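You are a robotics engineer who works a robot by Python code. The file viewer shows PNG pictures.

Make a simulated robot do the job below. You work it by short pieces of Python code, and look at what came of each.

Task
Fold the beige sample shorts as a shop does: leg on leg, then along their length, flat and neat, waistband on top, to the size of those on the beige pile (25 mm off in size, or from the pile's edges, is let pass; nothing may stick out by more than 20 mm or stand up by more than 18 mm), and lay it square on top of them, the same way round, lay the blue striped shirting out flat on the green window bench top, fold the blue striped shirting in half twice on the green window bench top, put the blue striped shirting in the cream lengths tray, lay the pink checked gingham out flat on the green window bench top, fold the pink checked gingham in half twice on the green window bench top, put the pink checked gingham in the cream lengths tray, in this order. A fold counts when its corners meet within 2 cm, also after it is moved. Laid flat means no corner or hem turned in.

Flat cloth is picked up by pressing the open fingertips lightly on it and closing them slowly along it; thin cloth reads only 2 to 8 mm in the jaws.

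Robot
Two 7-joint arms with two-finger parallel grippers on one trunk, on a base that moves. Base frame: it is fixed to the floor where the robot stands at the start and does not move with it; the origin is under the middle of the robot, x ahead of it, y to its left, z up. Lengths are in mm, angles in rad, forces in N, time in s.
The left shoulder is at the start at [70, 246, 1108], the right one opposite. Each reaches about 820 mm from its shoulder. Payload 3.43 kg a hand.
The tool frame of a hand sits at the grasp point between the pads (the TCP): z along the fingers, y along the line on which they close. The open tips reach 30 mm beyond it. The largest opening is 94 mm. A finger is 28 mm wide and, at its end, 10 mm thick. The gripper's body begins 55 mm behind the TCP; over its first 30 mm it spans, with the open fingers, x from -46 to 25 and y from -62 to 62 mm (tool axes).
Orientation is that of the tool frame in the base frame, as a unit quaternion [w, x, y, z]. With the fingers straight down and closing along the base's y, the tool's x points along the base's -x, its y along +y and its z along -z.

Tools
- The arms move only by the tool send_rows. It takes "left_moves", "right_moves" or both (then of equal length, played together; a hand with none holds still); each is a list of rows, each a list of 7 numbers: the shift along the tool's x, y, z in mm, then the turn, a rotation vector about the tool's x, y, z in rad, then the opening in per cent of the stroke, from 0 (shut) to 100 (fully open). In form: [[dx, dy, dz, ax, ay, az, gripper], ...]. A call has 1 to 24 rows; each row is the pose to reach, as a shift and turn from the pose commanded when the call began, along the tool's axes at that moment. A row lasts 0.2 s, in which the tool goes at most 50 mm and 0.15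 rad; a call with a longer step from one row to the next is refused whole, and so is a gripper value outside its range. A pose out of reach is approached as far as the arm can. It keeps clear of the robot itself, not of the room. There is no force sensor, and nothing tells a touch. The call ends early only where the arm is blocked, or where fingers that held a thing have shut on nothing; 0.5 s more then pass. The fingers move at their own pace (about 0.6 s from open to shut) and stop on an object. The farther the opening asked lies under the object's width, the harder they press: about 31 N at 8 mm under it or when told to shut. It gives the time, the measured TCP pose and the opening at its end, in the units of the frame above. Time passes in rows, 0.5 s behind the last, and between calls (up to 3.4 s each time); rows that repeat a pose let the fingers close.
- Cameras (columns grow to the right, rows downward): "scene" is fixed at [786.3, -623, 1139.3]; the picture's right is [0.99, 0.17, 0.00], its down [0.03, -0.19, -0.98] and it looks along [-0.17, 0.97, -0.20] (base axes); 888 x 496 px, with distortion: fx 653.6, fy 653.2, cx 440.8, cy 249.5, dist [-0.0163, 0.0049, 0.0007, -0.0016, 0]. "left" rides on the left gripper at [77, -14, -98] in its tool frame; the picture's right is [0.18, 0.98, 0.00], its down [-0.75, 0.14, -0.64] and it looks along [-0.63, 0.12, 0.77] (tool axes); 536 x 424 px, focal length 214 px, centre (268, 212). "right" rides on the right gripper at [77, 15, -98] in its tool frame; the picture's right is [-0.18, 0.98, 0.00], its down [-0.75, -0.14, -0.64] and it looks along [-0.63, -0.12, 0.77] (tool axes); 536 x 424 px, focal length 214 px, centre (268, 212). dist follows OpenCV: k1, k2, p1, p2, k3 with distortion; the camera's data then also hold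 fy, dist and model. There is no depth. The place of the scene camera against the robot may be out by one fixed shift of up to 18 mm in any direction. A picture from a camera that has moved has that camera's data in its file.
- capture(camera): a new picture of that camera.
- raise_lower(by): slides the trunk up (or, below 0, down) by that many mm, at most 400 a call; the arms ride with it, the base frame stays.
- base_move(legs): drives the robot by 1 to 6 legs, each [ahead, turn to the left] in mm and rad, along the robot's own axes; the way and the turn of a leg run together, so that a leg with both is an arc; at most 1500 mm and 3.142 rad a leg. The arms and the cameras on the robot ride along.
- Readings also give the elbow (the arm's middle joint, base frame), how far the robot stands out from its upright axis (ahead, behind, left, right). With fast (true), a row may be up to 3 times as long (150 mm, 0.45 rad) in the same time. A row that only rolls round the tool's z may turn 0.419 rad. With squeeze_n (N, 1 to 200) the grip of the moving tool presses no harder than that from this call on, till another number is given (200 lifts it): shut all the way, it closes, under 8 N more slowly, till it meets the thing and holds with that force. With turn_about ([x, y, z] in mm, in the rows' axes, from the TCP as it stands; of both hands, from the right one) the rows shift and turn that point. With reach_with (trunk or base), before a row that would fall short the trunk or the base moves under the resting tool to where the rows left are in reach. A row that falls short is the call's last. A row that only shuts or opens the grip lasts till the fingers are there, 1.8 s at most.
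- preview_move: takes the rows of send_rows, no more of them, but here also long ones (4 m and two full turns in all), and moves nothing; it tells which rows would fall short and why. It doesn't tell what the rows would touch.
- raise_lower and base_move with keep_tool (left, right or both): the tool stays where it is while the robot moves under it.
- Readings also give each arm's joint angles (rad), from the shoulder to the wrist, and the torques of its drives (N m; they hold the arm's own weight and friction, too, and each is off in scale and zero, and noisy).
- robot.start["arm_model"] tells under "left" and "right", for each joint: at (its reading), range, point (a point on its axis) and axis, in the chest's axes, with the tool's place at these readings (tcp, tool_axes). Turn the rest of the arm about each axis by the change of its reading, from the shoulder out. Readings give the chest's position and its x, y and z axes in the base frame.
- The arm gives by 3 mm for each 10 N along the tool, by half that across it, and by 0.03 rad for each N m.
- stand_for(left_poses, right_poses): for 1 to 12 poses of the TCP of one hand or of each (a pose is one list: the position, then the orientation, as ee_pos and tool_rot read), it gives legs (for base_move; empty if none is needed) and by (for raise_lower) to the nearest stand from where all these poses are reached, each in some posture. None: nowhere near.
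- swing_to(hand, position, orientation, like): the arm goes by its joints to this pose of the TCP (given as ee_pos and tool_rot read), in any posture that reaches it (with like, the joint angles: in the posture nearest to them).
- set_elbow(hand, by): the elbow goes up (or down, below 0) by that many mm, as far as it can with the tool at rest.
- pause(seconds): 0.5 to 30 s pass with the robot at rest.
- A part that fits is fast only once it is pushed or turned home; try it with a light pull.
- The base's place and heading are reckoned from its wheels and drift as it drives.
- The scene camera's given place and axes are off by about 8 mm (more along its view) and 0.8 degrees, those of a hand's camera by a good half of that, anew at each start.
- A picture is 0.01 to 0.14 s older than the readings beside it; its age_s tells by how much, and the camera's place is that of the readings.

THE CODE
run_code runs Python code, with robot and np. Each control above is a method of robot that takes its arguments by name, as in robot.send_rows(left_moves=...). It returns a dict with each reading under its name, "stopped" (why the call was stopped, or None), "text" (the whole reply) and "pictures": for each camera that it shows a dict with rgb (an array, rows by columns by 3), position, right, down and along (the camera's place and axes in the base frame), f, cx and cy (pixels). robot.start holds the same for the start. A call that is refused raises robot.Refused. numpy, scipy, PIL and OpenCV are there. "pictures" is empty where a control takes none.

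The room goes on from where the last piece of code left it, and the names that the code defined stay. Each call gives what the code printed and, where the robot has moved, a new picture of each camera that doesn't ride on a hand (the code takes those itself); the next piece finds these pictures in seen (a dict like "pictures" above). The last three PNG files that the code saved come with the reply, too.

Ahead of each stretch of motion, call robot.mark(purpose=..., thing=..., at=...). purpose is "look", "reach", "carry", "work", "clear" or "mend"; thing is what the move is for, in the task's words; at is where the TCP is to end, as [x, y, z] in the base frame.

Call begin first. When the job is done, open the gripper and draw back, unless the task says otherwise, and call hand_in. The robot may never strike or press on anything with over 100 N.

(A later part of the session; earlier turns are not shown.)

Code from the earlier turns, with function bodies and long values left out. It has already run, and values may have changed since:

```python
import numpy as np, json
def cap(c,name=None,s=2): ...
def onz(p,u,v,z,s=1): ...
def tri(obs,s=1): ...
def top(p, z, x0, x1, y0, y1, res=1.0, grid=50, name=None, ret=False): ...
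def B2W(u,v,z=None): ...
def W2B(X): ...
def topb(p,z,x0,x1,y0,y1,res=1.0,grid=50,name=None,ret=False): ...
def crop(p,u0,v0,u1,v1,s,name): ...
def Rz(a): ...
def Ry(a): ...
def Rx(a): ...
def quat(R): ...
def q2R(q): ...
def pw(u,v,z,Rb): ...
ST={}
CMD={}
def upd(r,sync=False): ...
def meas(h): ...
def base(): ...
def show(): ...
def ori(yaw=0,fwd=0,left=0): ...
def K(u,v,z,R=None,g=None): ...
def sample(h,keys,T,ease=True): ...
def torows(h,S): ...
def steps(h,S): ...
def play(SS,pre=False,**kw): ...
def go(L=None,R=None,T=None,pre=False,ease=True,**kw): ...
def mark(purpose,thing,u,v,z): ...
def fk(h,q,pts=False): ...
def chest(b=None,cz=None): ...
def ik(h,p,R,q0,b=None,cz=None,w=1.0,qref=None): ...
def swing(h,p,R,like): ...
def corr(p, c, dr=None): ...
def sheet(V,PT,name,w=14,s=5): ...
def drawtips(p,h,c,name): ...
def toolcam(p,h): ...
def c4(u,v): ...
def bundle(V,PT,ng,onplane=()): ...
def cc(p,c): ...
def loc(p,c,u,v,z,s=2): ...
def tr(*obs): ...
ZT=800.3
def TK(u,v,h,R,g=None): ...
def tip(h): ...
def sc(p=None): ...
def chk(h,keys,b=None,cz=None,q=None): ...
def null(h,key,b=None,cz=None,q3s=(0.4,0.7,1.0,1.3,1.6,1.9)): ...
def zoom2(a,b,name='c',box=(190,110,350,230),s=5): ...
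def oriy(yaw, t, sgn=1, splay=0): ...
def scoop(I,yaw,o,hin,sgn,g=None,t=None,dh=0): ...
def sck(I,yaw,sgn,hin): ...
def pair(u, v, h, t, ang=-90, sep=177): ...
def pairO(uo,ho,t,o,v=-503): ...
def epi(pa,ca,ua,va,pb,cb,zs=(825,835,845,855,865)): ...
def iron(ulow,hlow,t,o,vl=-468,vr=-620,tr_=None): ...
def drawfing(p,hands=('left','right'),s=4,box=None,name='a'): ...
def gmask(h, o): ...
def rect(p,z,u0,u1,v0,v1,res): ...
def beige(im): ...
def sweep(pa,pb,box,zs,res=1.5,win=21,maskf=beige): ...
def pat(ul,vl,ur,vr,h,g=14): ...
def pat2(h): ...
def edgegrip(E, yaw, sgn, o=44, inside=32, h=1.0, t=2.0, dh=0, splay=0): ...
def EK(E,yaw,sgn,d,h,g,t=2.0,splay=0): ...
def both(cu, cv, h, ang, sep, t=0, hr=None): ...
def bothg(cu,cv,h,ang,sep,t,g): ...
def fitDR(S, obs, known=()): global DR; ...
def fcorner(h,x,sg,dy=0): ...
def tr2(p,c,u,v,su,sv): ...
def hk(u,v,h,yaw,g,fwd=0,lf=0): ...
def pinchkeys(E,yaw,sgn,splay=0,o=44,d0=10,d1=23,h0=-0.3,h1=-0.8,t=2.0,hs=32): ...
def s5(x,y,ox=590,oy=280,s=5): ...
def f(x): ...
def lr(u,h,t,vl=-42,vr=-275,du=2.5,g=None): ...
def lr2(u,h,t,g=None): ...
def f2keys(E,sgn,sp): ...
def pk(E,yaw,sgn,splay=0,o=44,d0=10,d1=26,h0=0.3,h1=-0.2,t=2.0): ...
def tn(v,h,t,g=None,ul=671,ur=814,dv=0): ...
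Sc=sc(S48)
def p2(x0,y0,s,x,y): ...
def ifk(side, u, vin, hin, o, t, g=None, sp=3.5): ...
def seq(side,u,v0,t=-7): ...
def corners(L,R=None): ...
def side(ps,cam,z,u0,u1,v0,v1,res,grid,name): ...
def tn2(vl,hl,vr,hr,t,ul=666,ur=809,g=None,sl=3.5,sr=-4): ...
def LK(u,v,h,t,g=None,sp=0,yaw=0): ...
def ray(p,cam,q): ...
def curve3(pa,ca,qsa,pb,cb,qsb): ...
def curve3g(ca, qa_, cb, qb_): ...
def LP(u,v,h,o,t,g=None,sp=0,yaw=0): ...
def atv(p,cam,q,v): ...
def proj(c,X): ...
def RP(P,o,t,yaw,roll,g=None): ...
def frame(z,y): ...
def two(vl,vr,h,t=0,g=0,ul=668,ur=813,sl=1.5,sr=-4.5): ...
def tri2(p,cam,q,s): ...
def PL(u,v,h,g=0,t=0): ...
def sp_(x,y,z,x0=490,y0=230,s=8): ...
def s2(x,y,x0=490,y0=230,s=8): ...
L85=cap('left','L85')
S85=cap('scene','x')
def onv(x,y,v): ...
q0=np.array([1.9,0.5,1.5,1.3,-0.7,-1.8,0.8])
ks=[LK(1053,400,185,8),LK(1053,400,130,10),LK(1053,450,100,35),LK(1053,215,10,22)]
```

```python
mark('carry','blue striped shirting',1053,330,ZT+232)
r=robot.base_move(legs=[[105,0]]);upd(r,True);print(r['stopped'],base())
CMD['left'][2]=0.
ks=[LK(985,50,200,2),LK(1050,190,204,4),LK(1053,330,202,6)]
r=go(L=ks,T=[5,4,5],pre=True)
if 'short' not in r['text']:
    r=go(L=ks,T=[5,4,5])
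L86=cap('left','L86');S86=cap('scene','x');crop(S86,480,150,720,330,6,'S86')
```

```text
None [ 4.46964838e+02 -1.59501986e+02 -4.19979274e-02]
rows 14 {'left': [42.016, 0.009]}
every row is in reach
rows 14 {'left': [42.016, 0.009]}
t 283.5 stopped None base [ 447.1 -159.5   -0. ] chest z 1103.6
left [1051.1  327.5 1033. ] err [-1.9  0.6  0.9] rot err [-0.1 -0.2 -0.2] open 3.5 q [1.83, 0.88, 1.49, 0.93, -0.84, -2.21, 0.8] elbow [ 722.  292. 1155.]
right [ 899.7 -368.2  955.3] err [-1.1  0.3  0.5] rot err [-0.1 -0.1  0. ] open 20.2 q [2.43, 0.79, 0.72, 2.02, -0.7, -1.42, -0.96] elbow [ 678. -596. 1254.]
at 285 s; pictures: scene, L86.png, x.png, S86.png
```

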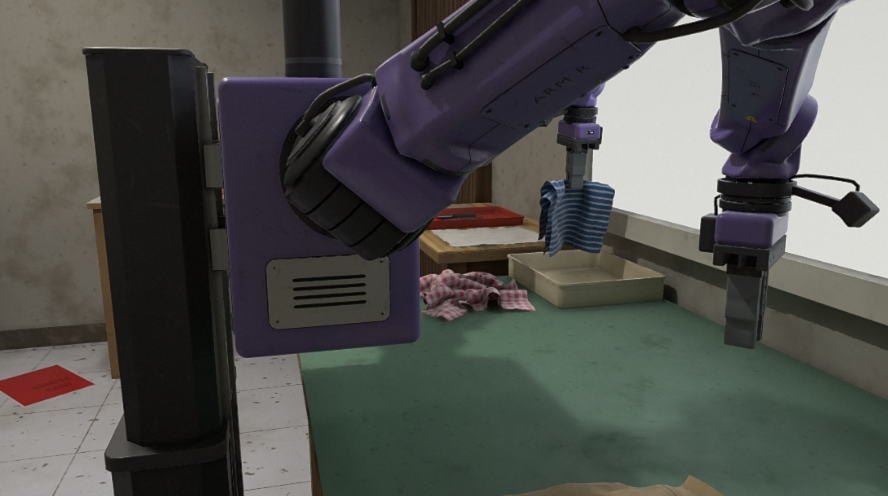

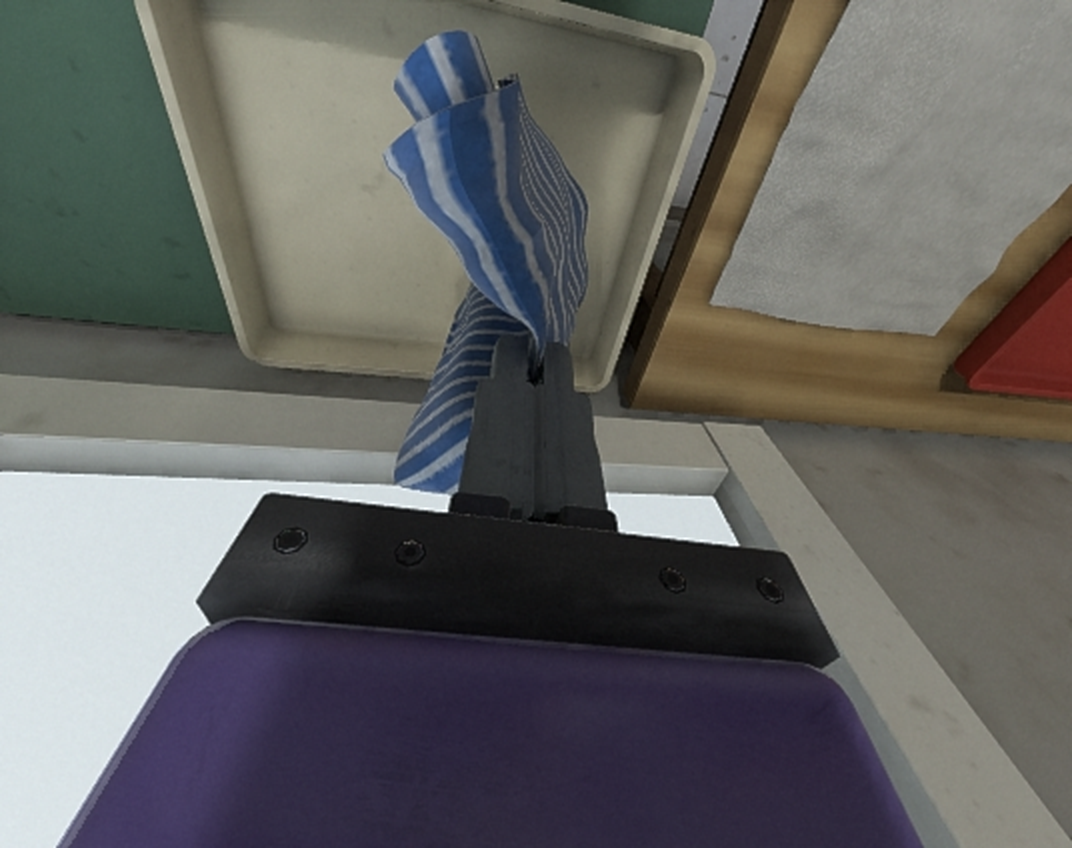

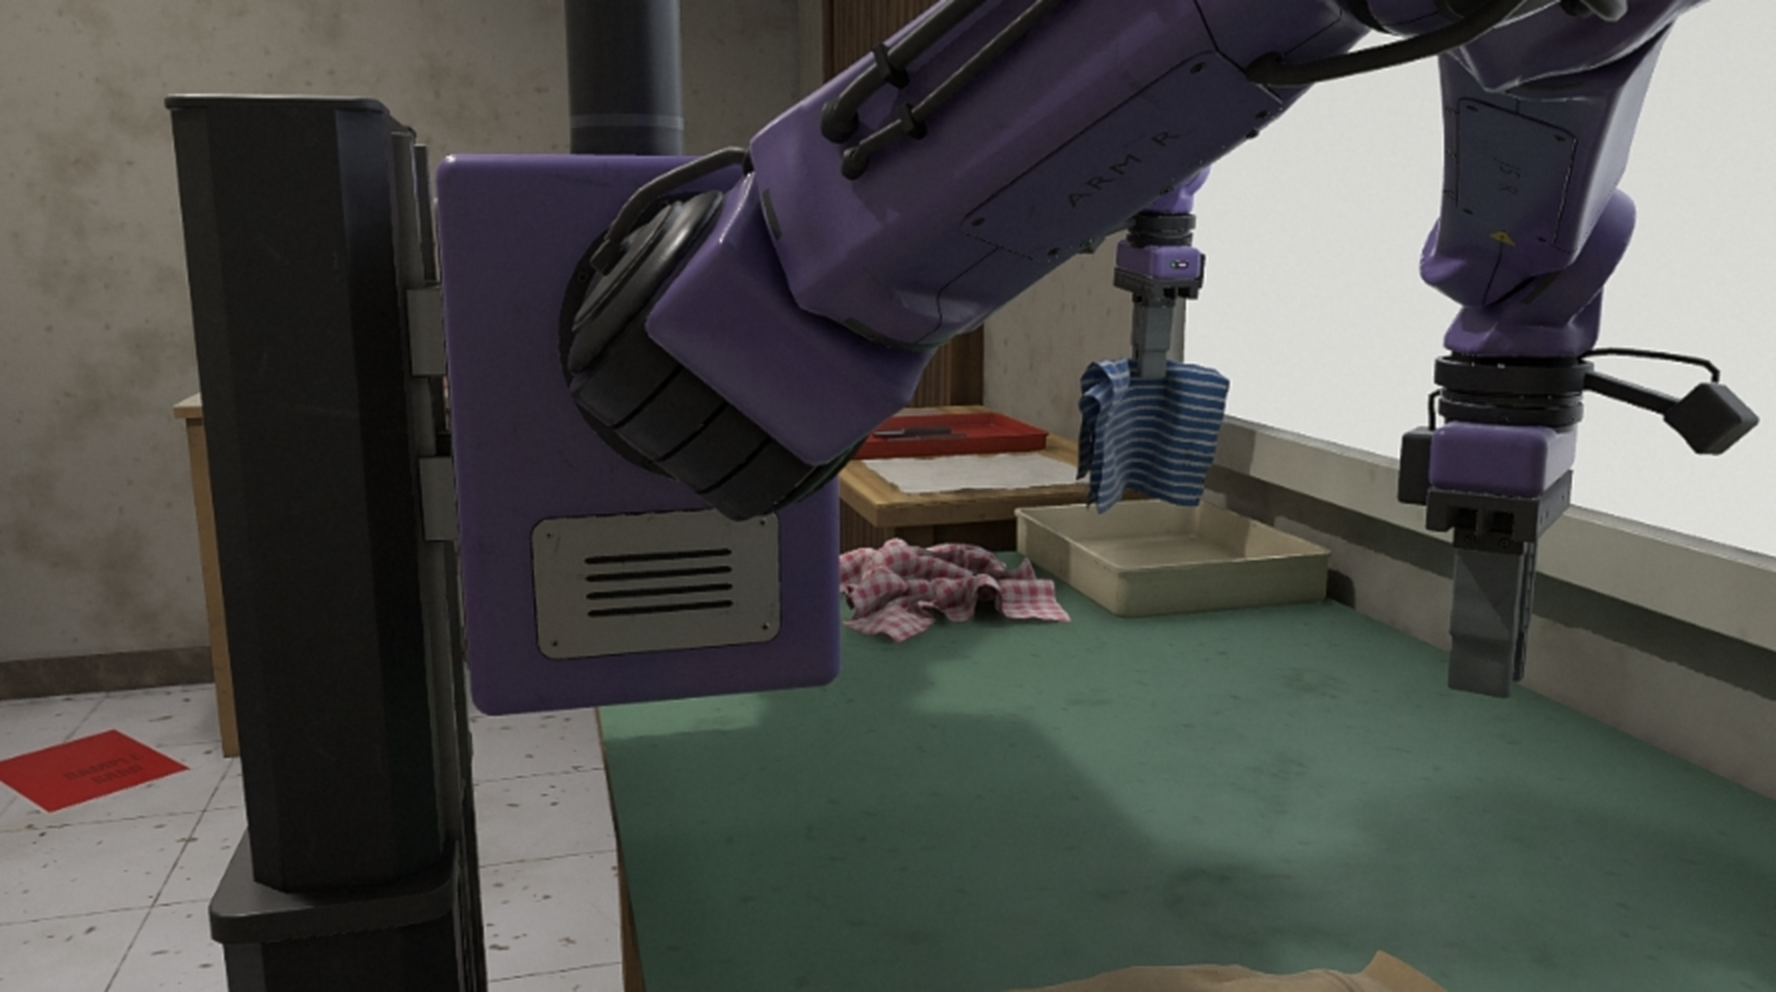

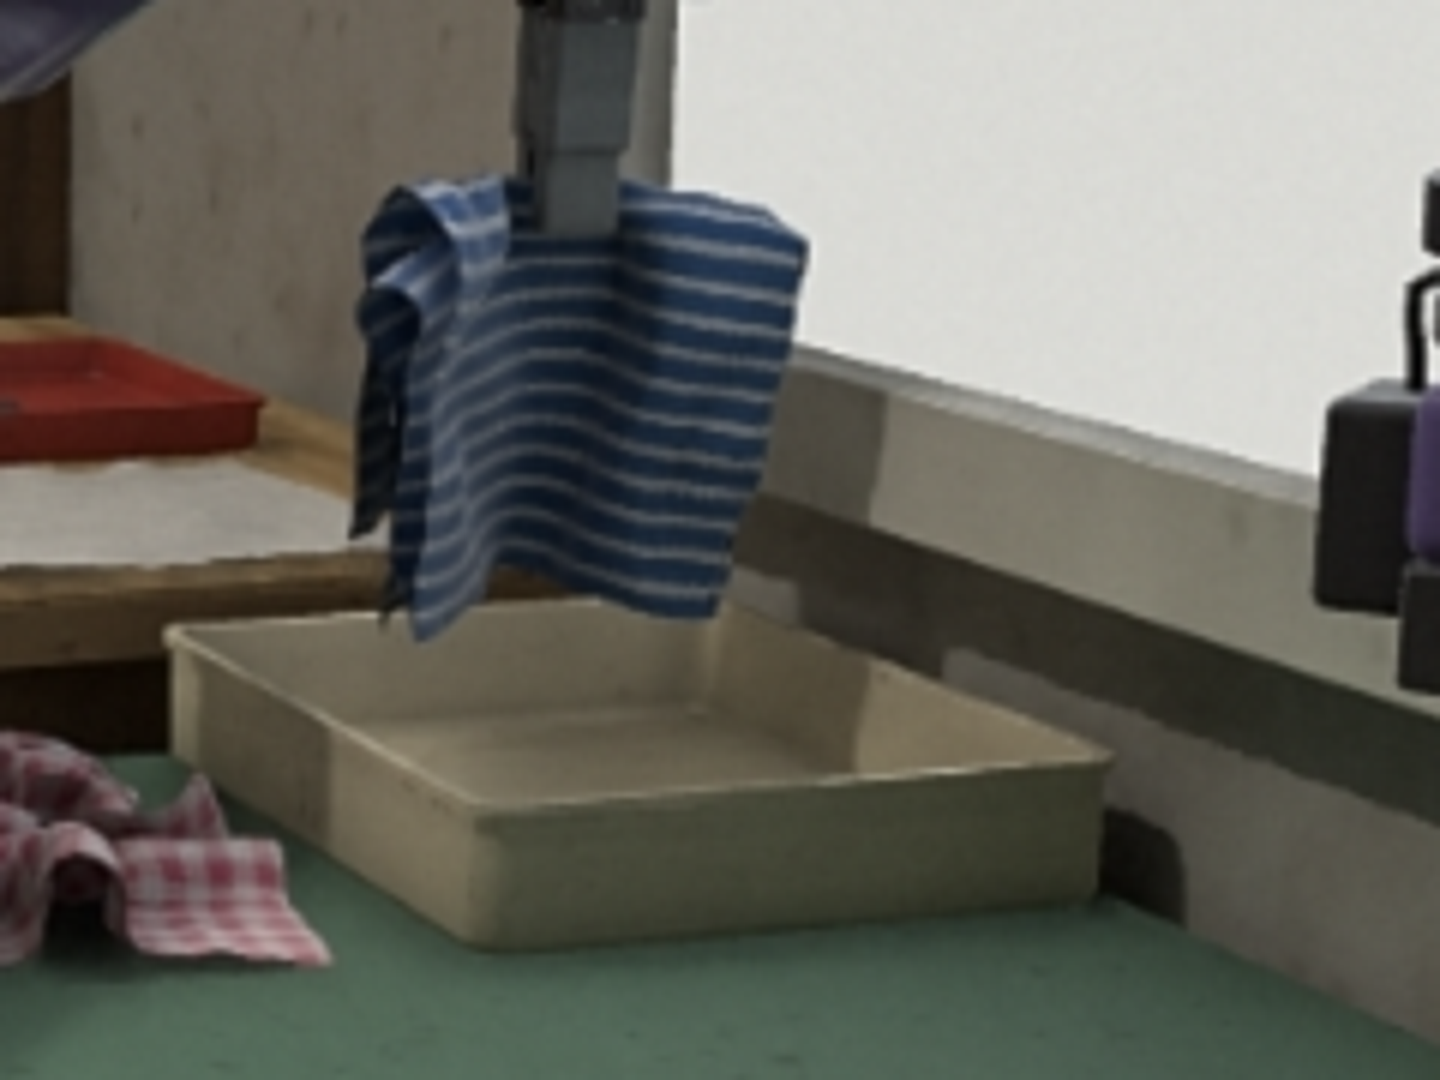

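```python
topb(cc(L86,'left'),ZT+52,900,1220,100,560,0.5,20,'a')
print(ST['chest position'],W2B(ST['chest position']),ST['robot x, y, heading'])
print('tip in scene', proj(Sc,B2W(*(tip('left')+[0,0,ZT]))))
print(tri2(L86,'left',(397,480),(480+808/6,150+245/6)), tri2(L86,'left',(450,32),(480+385/6,150+290/6)))
for z in(0,2,4): print(z,loc(L86,'left',270,335,ZT+z),loc(L86,'left',662,112,ZT+z),loc(L86,'left',200,17,ZT+z))
```

```text
[475.1, 42.7, 1103.6] [ 450.16785524 -157.77262788 1103.6       ] [473.0, 39.8, 0.426]
tip in scene (array([[576.30333606, 188.54389138]]), array([1346.28733184]))
(array([1111.8,  282.6, 1003. ]), [0.7, 0.7]) (array([964.6, 296.3, 991.2]), [0.0, 0.0])
0 [1173.   153.7  800.3] [975.7 422.2 800.3] [980.8 156.9 800.3]
2 [1171.8  154.6  802.3] [975.6 421.5 802.3] [980.7 157.7 802.3]
4 [1170.5  155.5  804.3] [975.6 420.8 804.3] [980.6 158.6 804.3]
at 285 s; pictures: a.png
```

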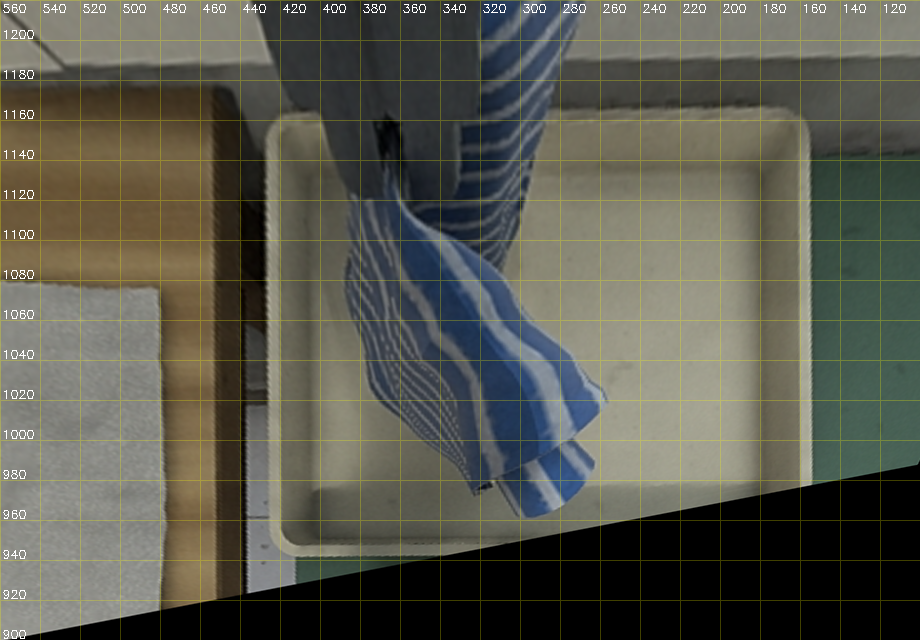

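```python
for nm,(x,y) in {'c1':(420,640),'c2':(383,625),'c34':(352,538),'far':(715,617),'mid':(505,567)}.items():
    print(nm,[onv(2*(480+x/6)-.5,2*(150+y/6)-.5,v).tolist() for v in(280,310,340,360)])
crop(S86,525,170,625,270,10,'a');crop(L86,170,0,330,270,4,'b')
```

```text
c1 [[973.0, 280.0, 876.0], [986.0, 310.0, 869.0], [999.0, 340.0, 862.0], [1008.0, 360.0, 857.0]]
c2 [[959.0, 280.0, 882.0], [972.0, 310.0, 875.0], [985.0, 340.0, 868.0], [994.0, 360.0, 863.0]]
c34 [[948.0, 280.0, 912.0], [960.0, 310.0, 905.0], [973.0, 340.0, 899.0], [981.0, 360.0, 895.0]]
far [[1081.0, 280.0, 877.0], [1097.0, 310.0, 870.0], [1113.0, 340.0, 863.0], [1123.0, 360.0, 859.0]]
mid [[1003.0, 280.0, 899.0], [1017.0, 310.0, 892.0], [1031.0, 340.0, 886.0], [1040.0, 360.0, 882.0]]
at 285 s; pictures: a.png, b.png
```

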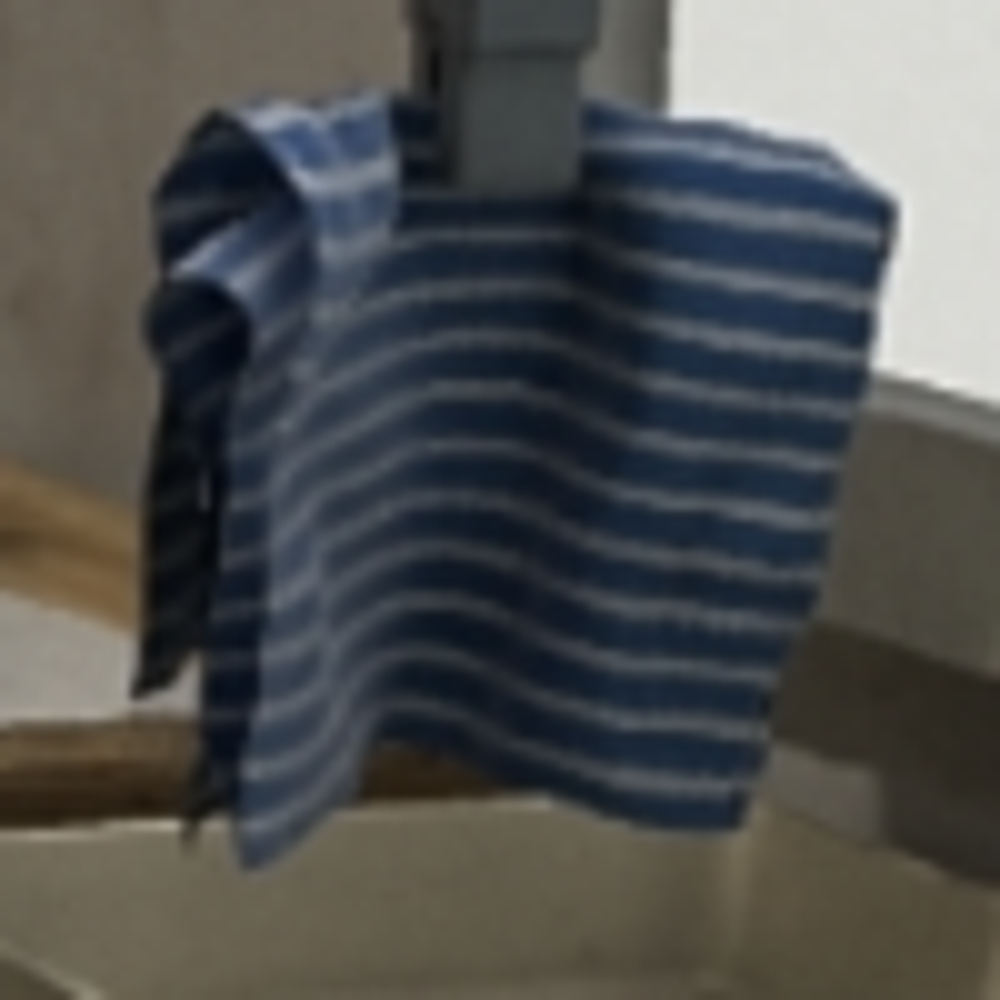

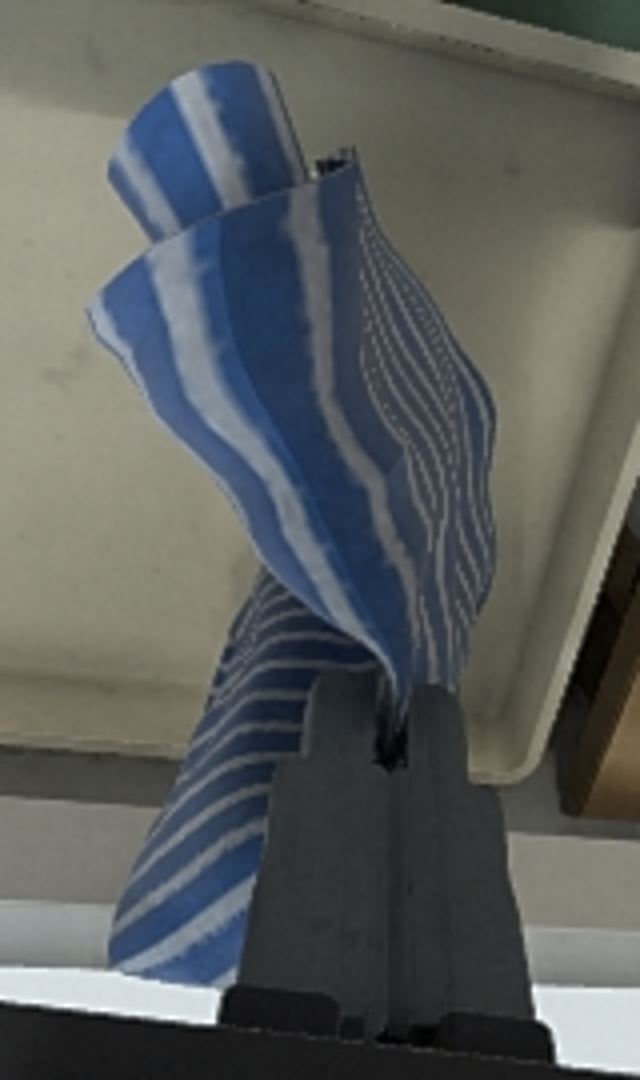

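```python
mark('carry','blue striped shirting',1054,285,ZT+125)
ks=[LK(1054,384,165,5),LK(1054,380,142,5),LK(1054,345,126,7),LK(1054,290,96,12)]
r=go(L=ks,T=[4,2,3,4],pre=True)
if 'short' not in r['text']:
    r=go(L=ks,T=[4,2,3,4])
L87=cap('left','L87');S87=cap('scene','x');crop(S87,490,200,690,330,7,'S87')
```

```text
rows 13 {'left': [20.385, 0.026]}
every row is in reach
rows 13 {'left': [20.385, 0.026]}
t 287.9 stopped None base [ 447.1 -159.5   -0. ] chest z 1105.9
left [1052.4  284.2  926.7] err [-1.6  0.4  1.1] rot err [0.1 0.1 0.1] open 3.5 q [1.69, 0.91, 1.4, 1.16, -1.05, -1.93, 0.88] elbow [ 721.  298. 1124.]
right [ 899.6 -368.3  955.5] err [-1.1  0.2  0.7] rot err [-0.1 -0.1  0. ] open 20.2 q [2.42, 0.78, 0.71, 2.02, -0.71, -1.42, -0.96] elbow [ 679. -597. 1255.]
at 288 s; pictures: scene, L87.png, x.png, S87.png
```

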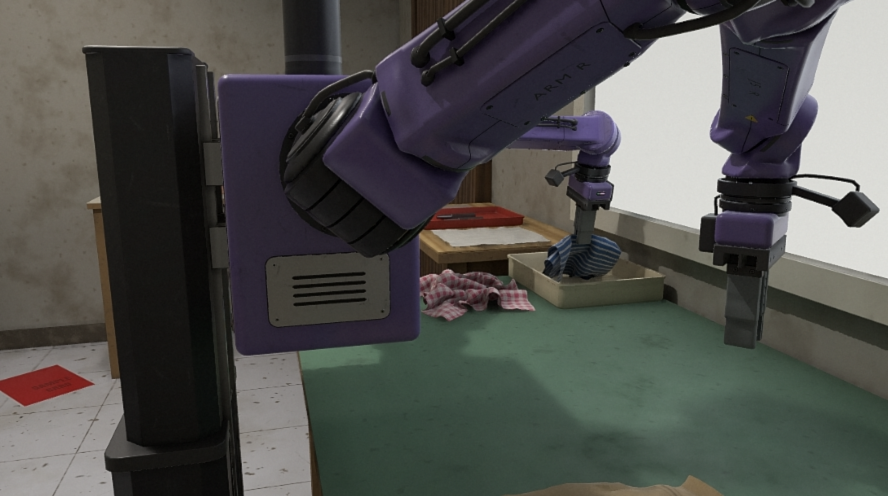

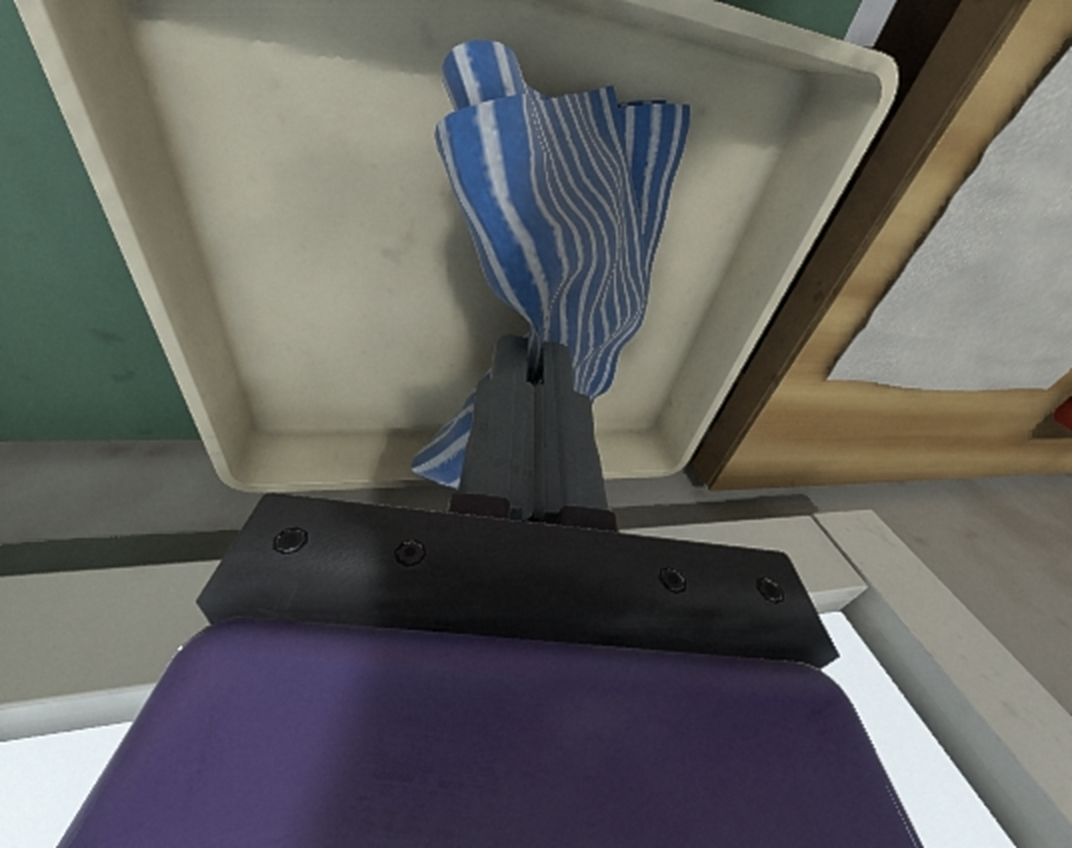

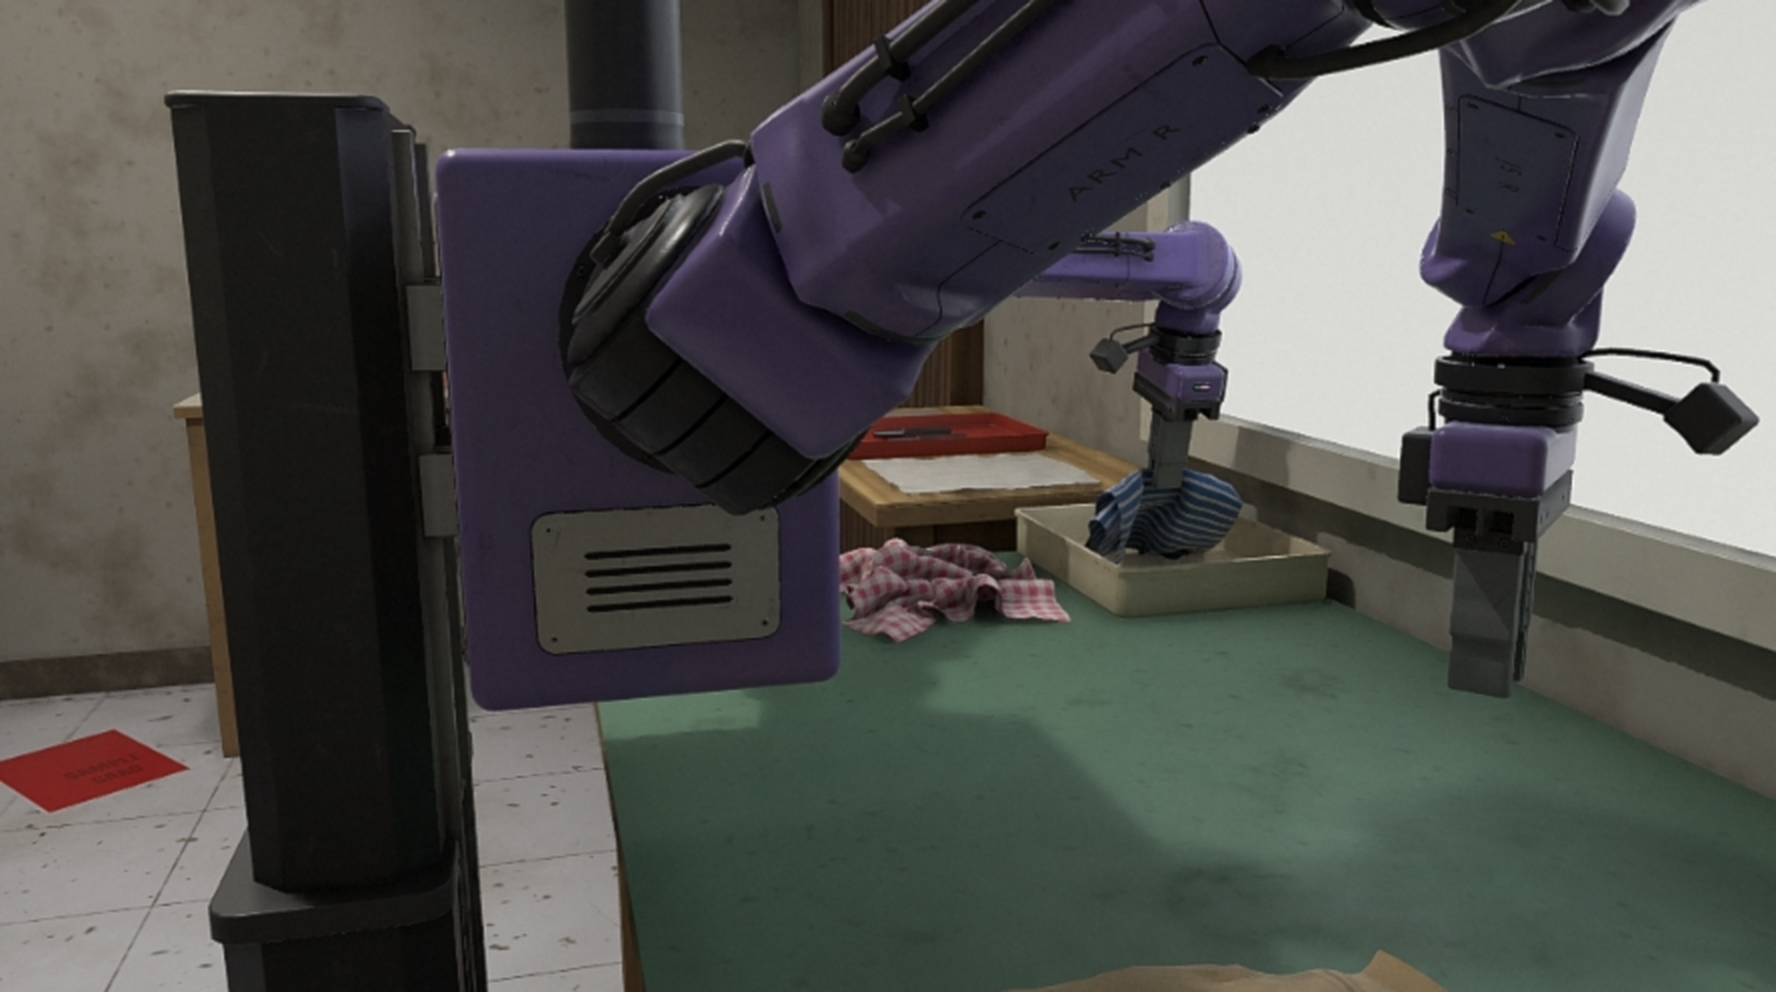

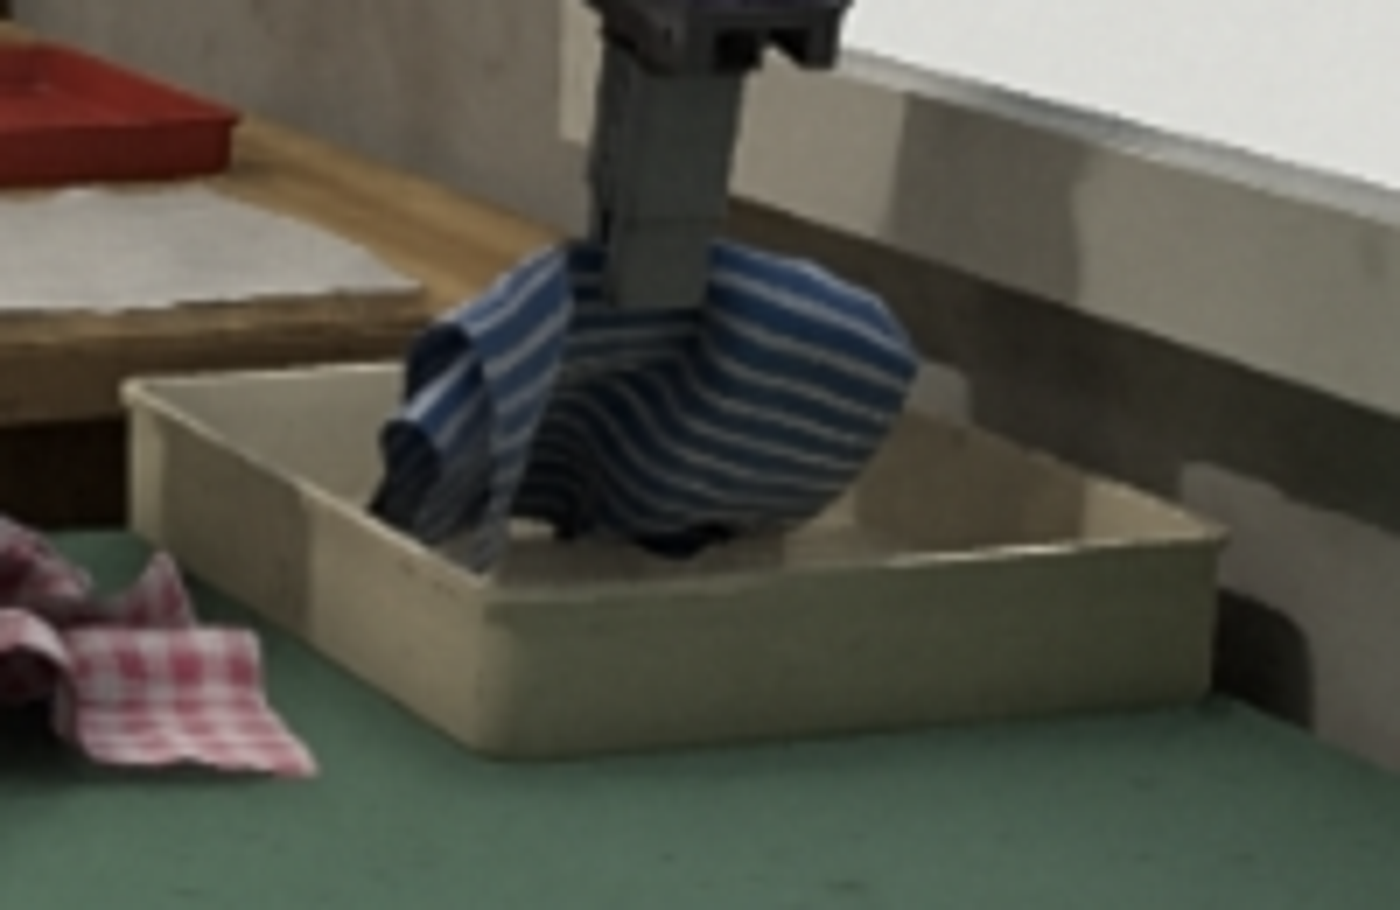

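```python
crop(L87,200,10,370,220,6,'a');crop(S87,535,228,630,290,16,'b')
topb(cc(L87,'left'),ZT+5,940,1180,220,440,0.25,20,'c')
```

```text
at 288 s; pictures: a.png, b.png, c.png
```

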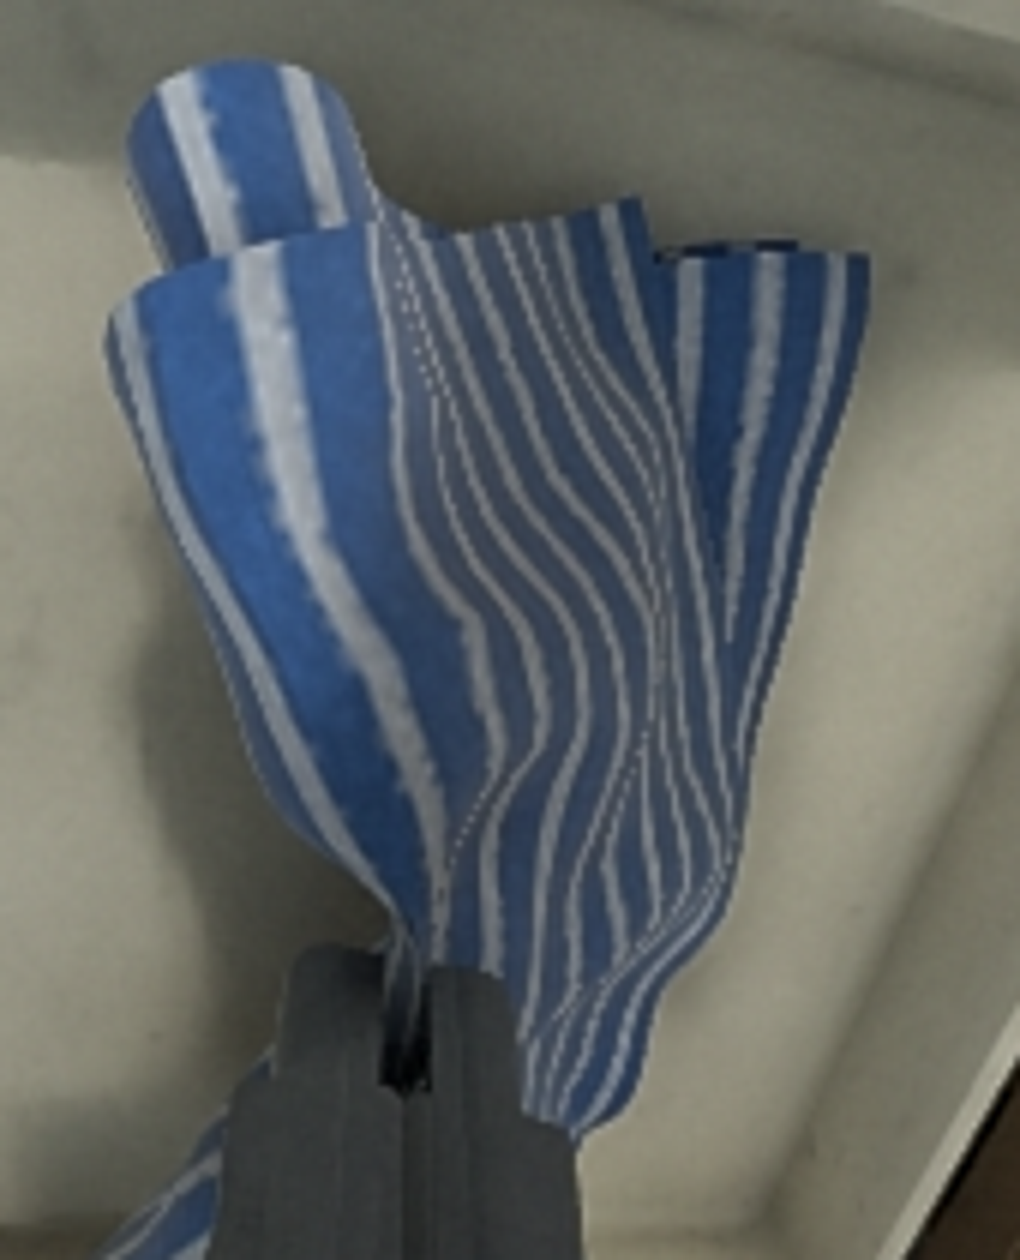

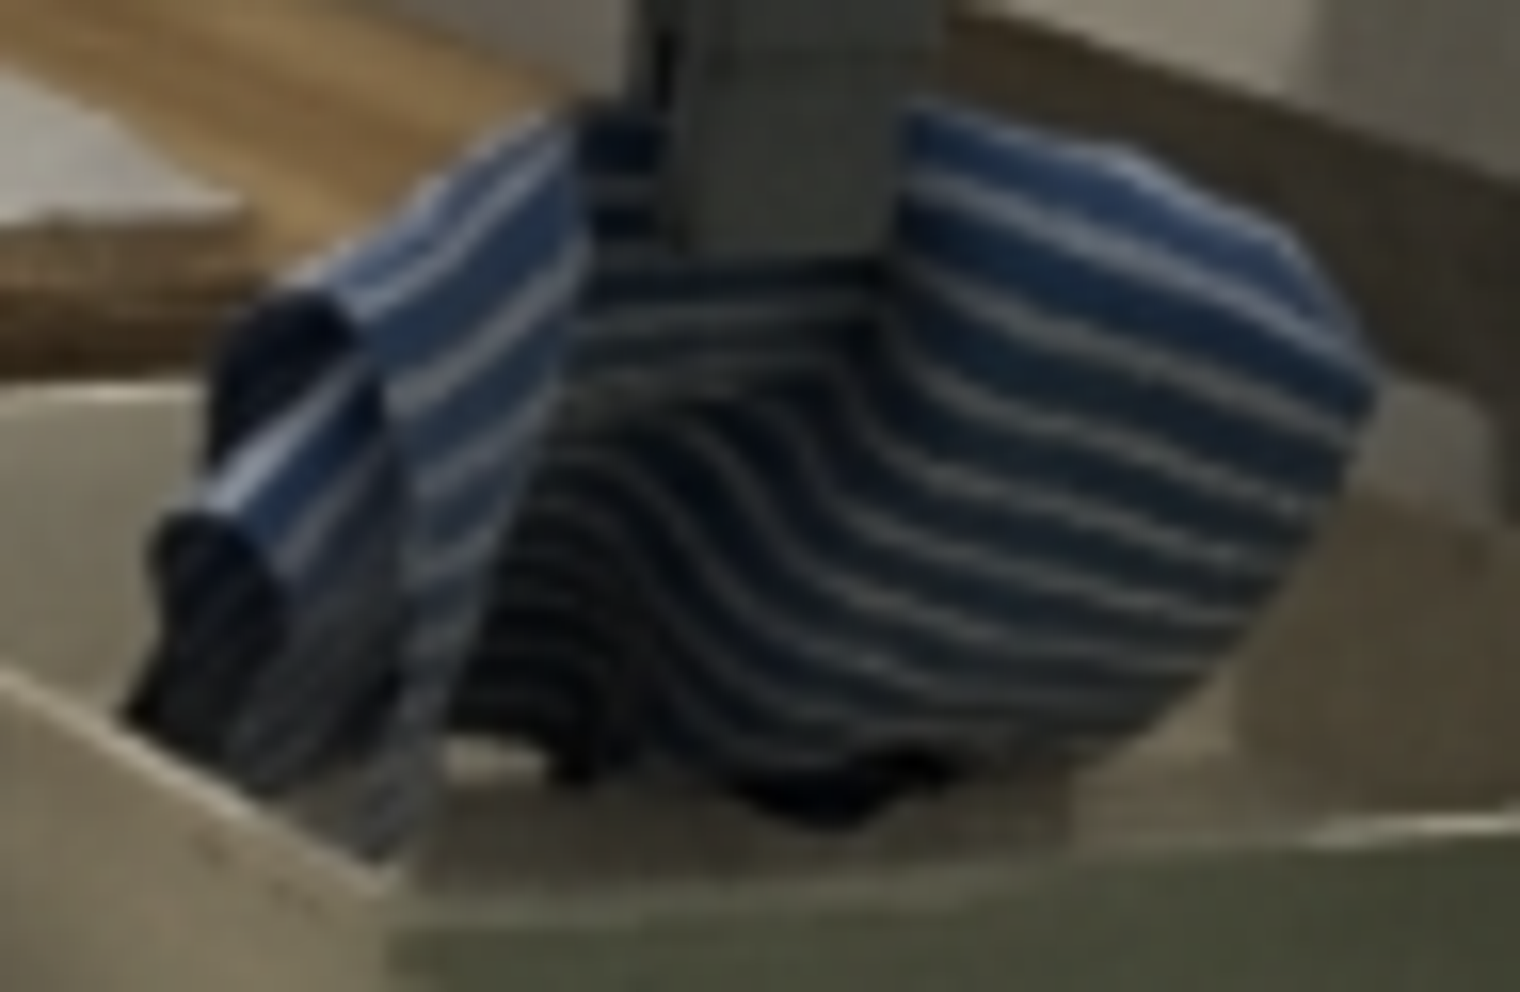

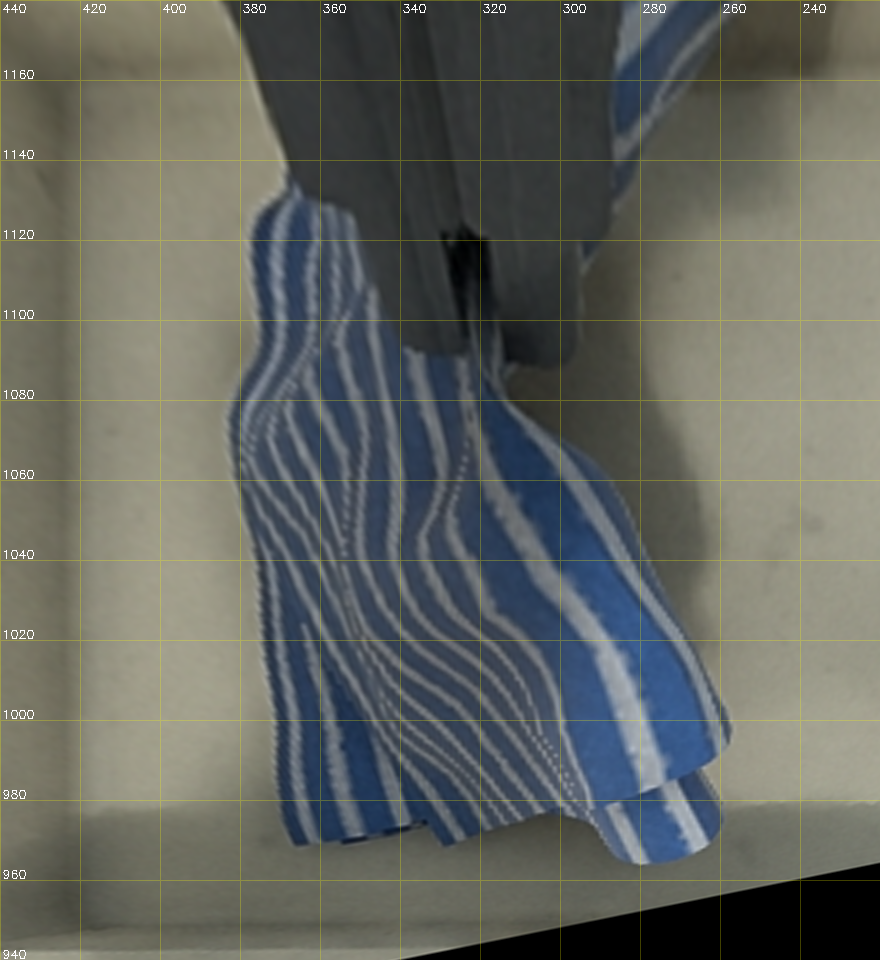

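```python
mark('carry','blue striped shirting',1055,210,ZT+44)
ks=[LK(1055,255,62,15),LK(1055,230,34,17),LK(1055,218,15,17)]
r=go(L=ks,T=[3,2,3],pre=True)
if 'short' not in r['text']:
    r=go(L=ks,T=[3,2,3])
L88=cap('left','L88');S88=cap('scene','x');crop(S88,490,200,690,330,7,'S88')
topb(cc(L88,'left'),ZT+6,940,1180,150,400,0.25,20,'c')
```

```text
rows 8 {'left': [20.973, 0.022]}
every row is in reach
rows 8 {'left': [20.973, 0.022]}
t 290.3 stopped None base [ 447.1 -159.5   -0. ] chest z 1103.5
left [1053.7  209.8  844.4] err [-1.3  0.5  0.4] rot err [ 0.1 -0.1  0.2] open 3.5 q [1.59, 0.78, 1.31, 1.25, -1.19, -1.78, 1.05] elbow [ 747.  271. 1100.]
right [ 899.7 -368.4  955.4] err [-1.1  0.   0.6] rot err [-0.1 -0.1  0. ] open 20.2 q [2.43, 0.79, 0.72, 2.02, -0.7, -1.42, -0.96] elbow [ 678. -596. 1254.]
at 290 s; pictures: scene, x.png, S88.png, c.png
```

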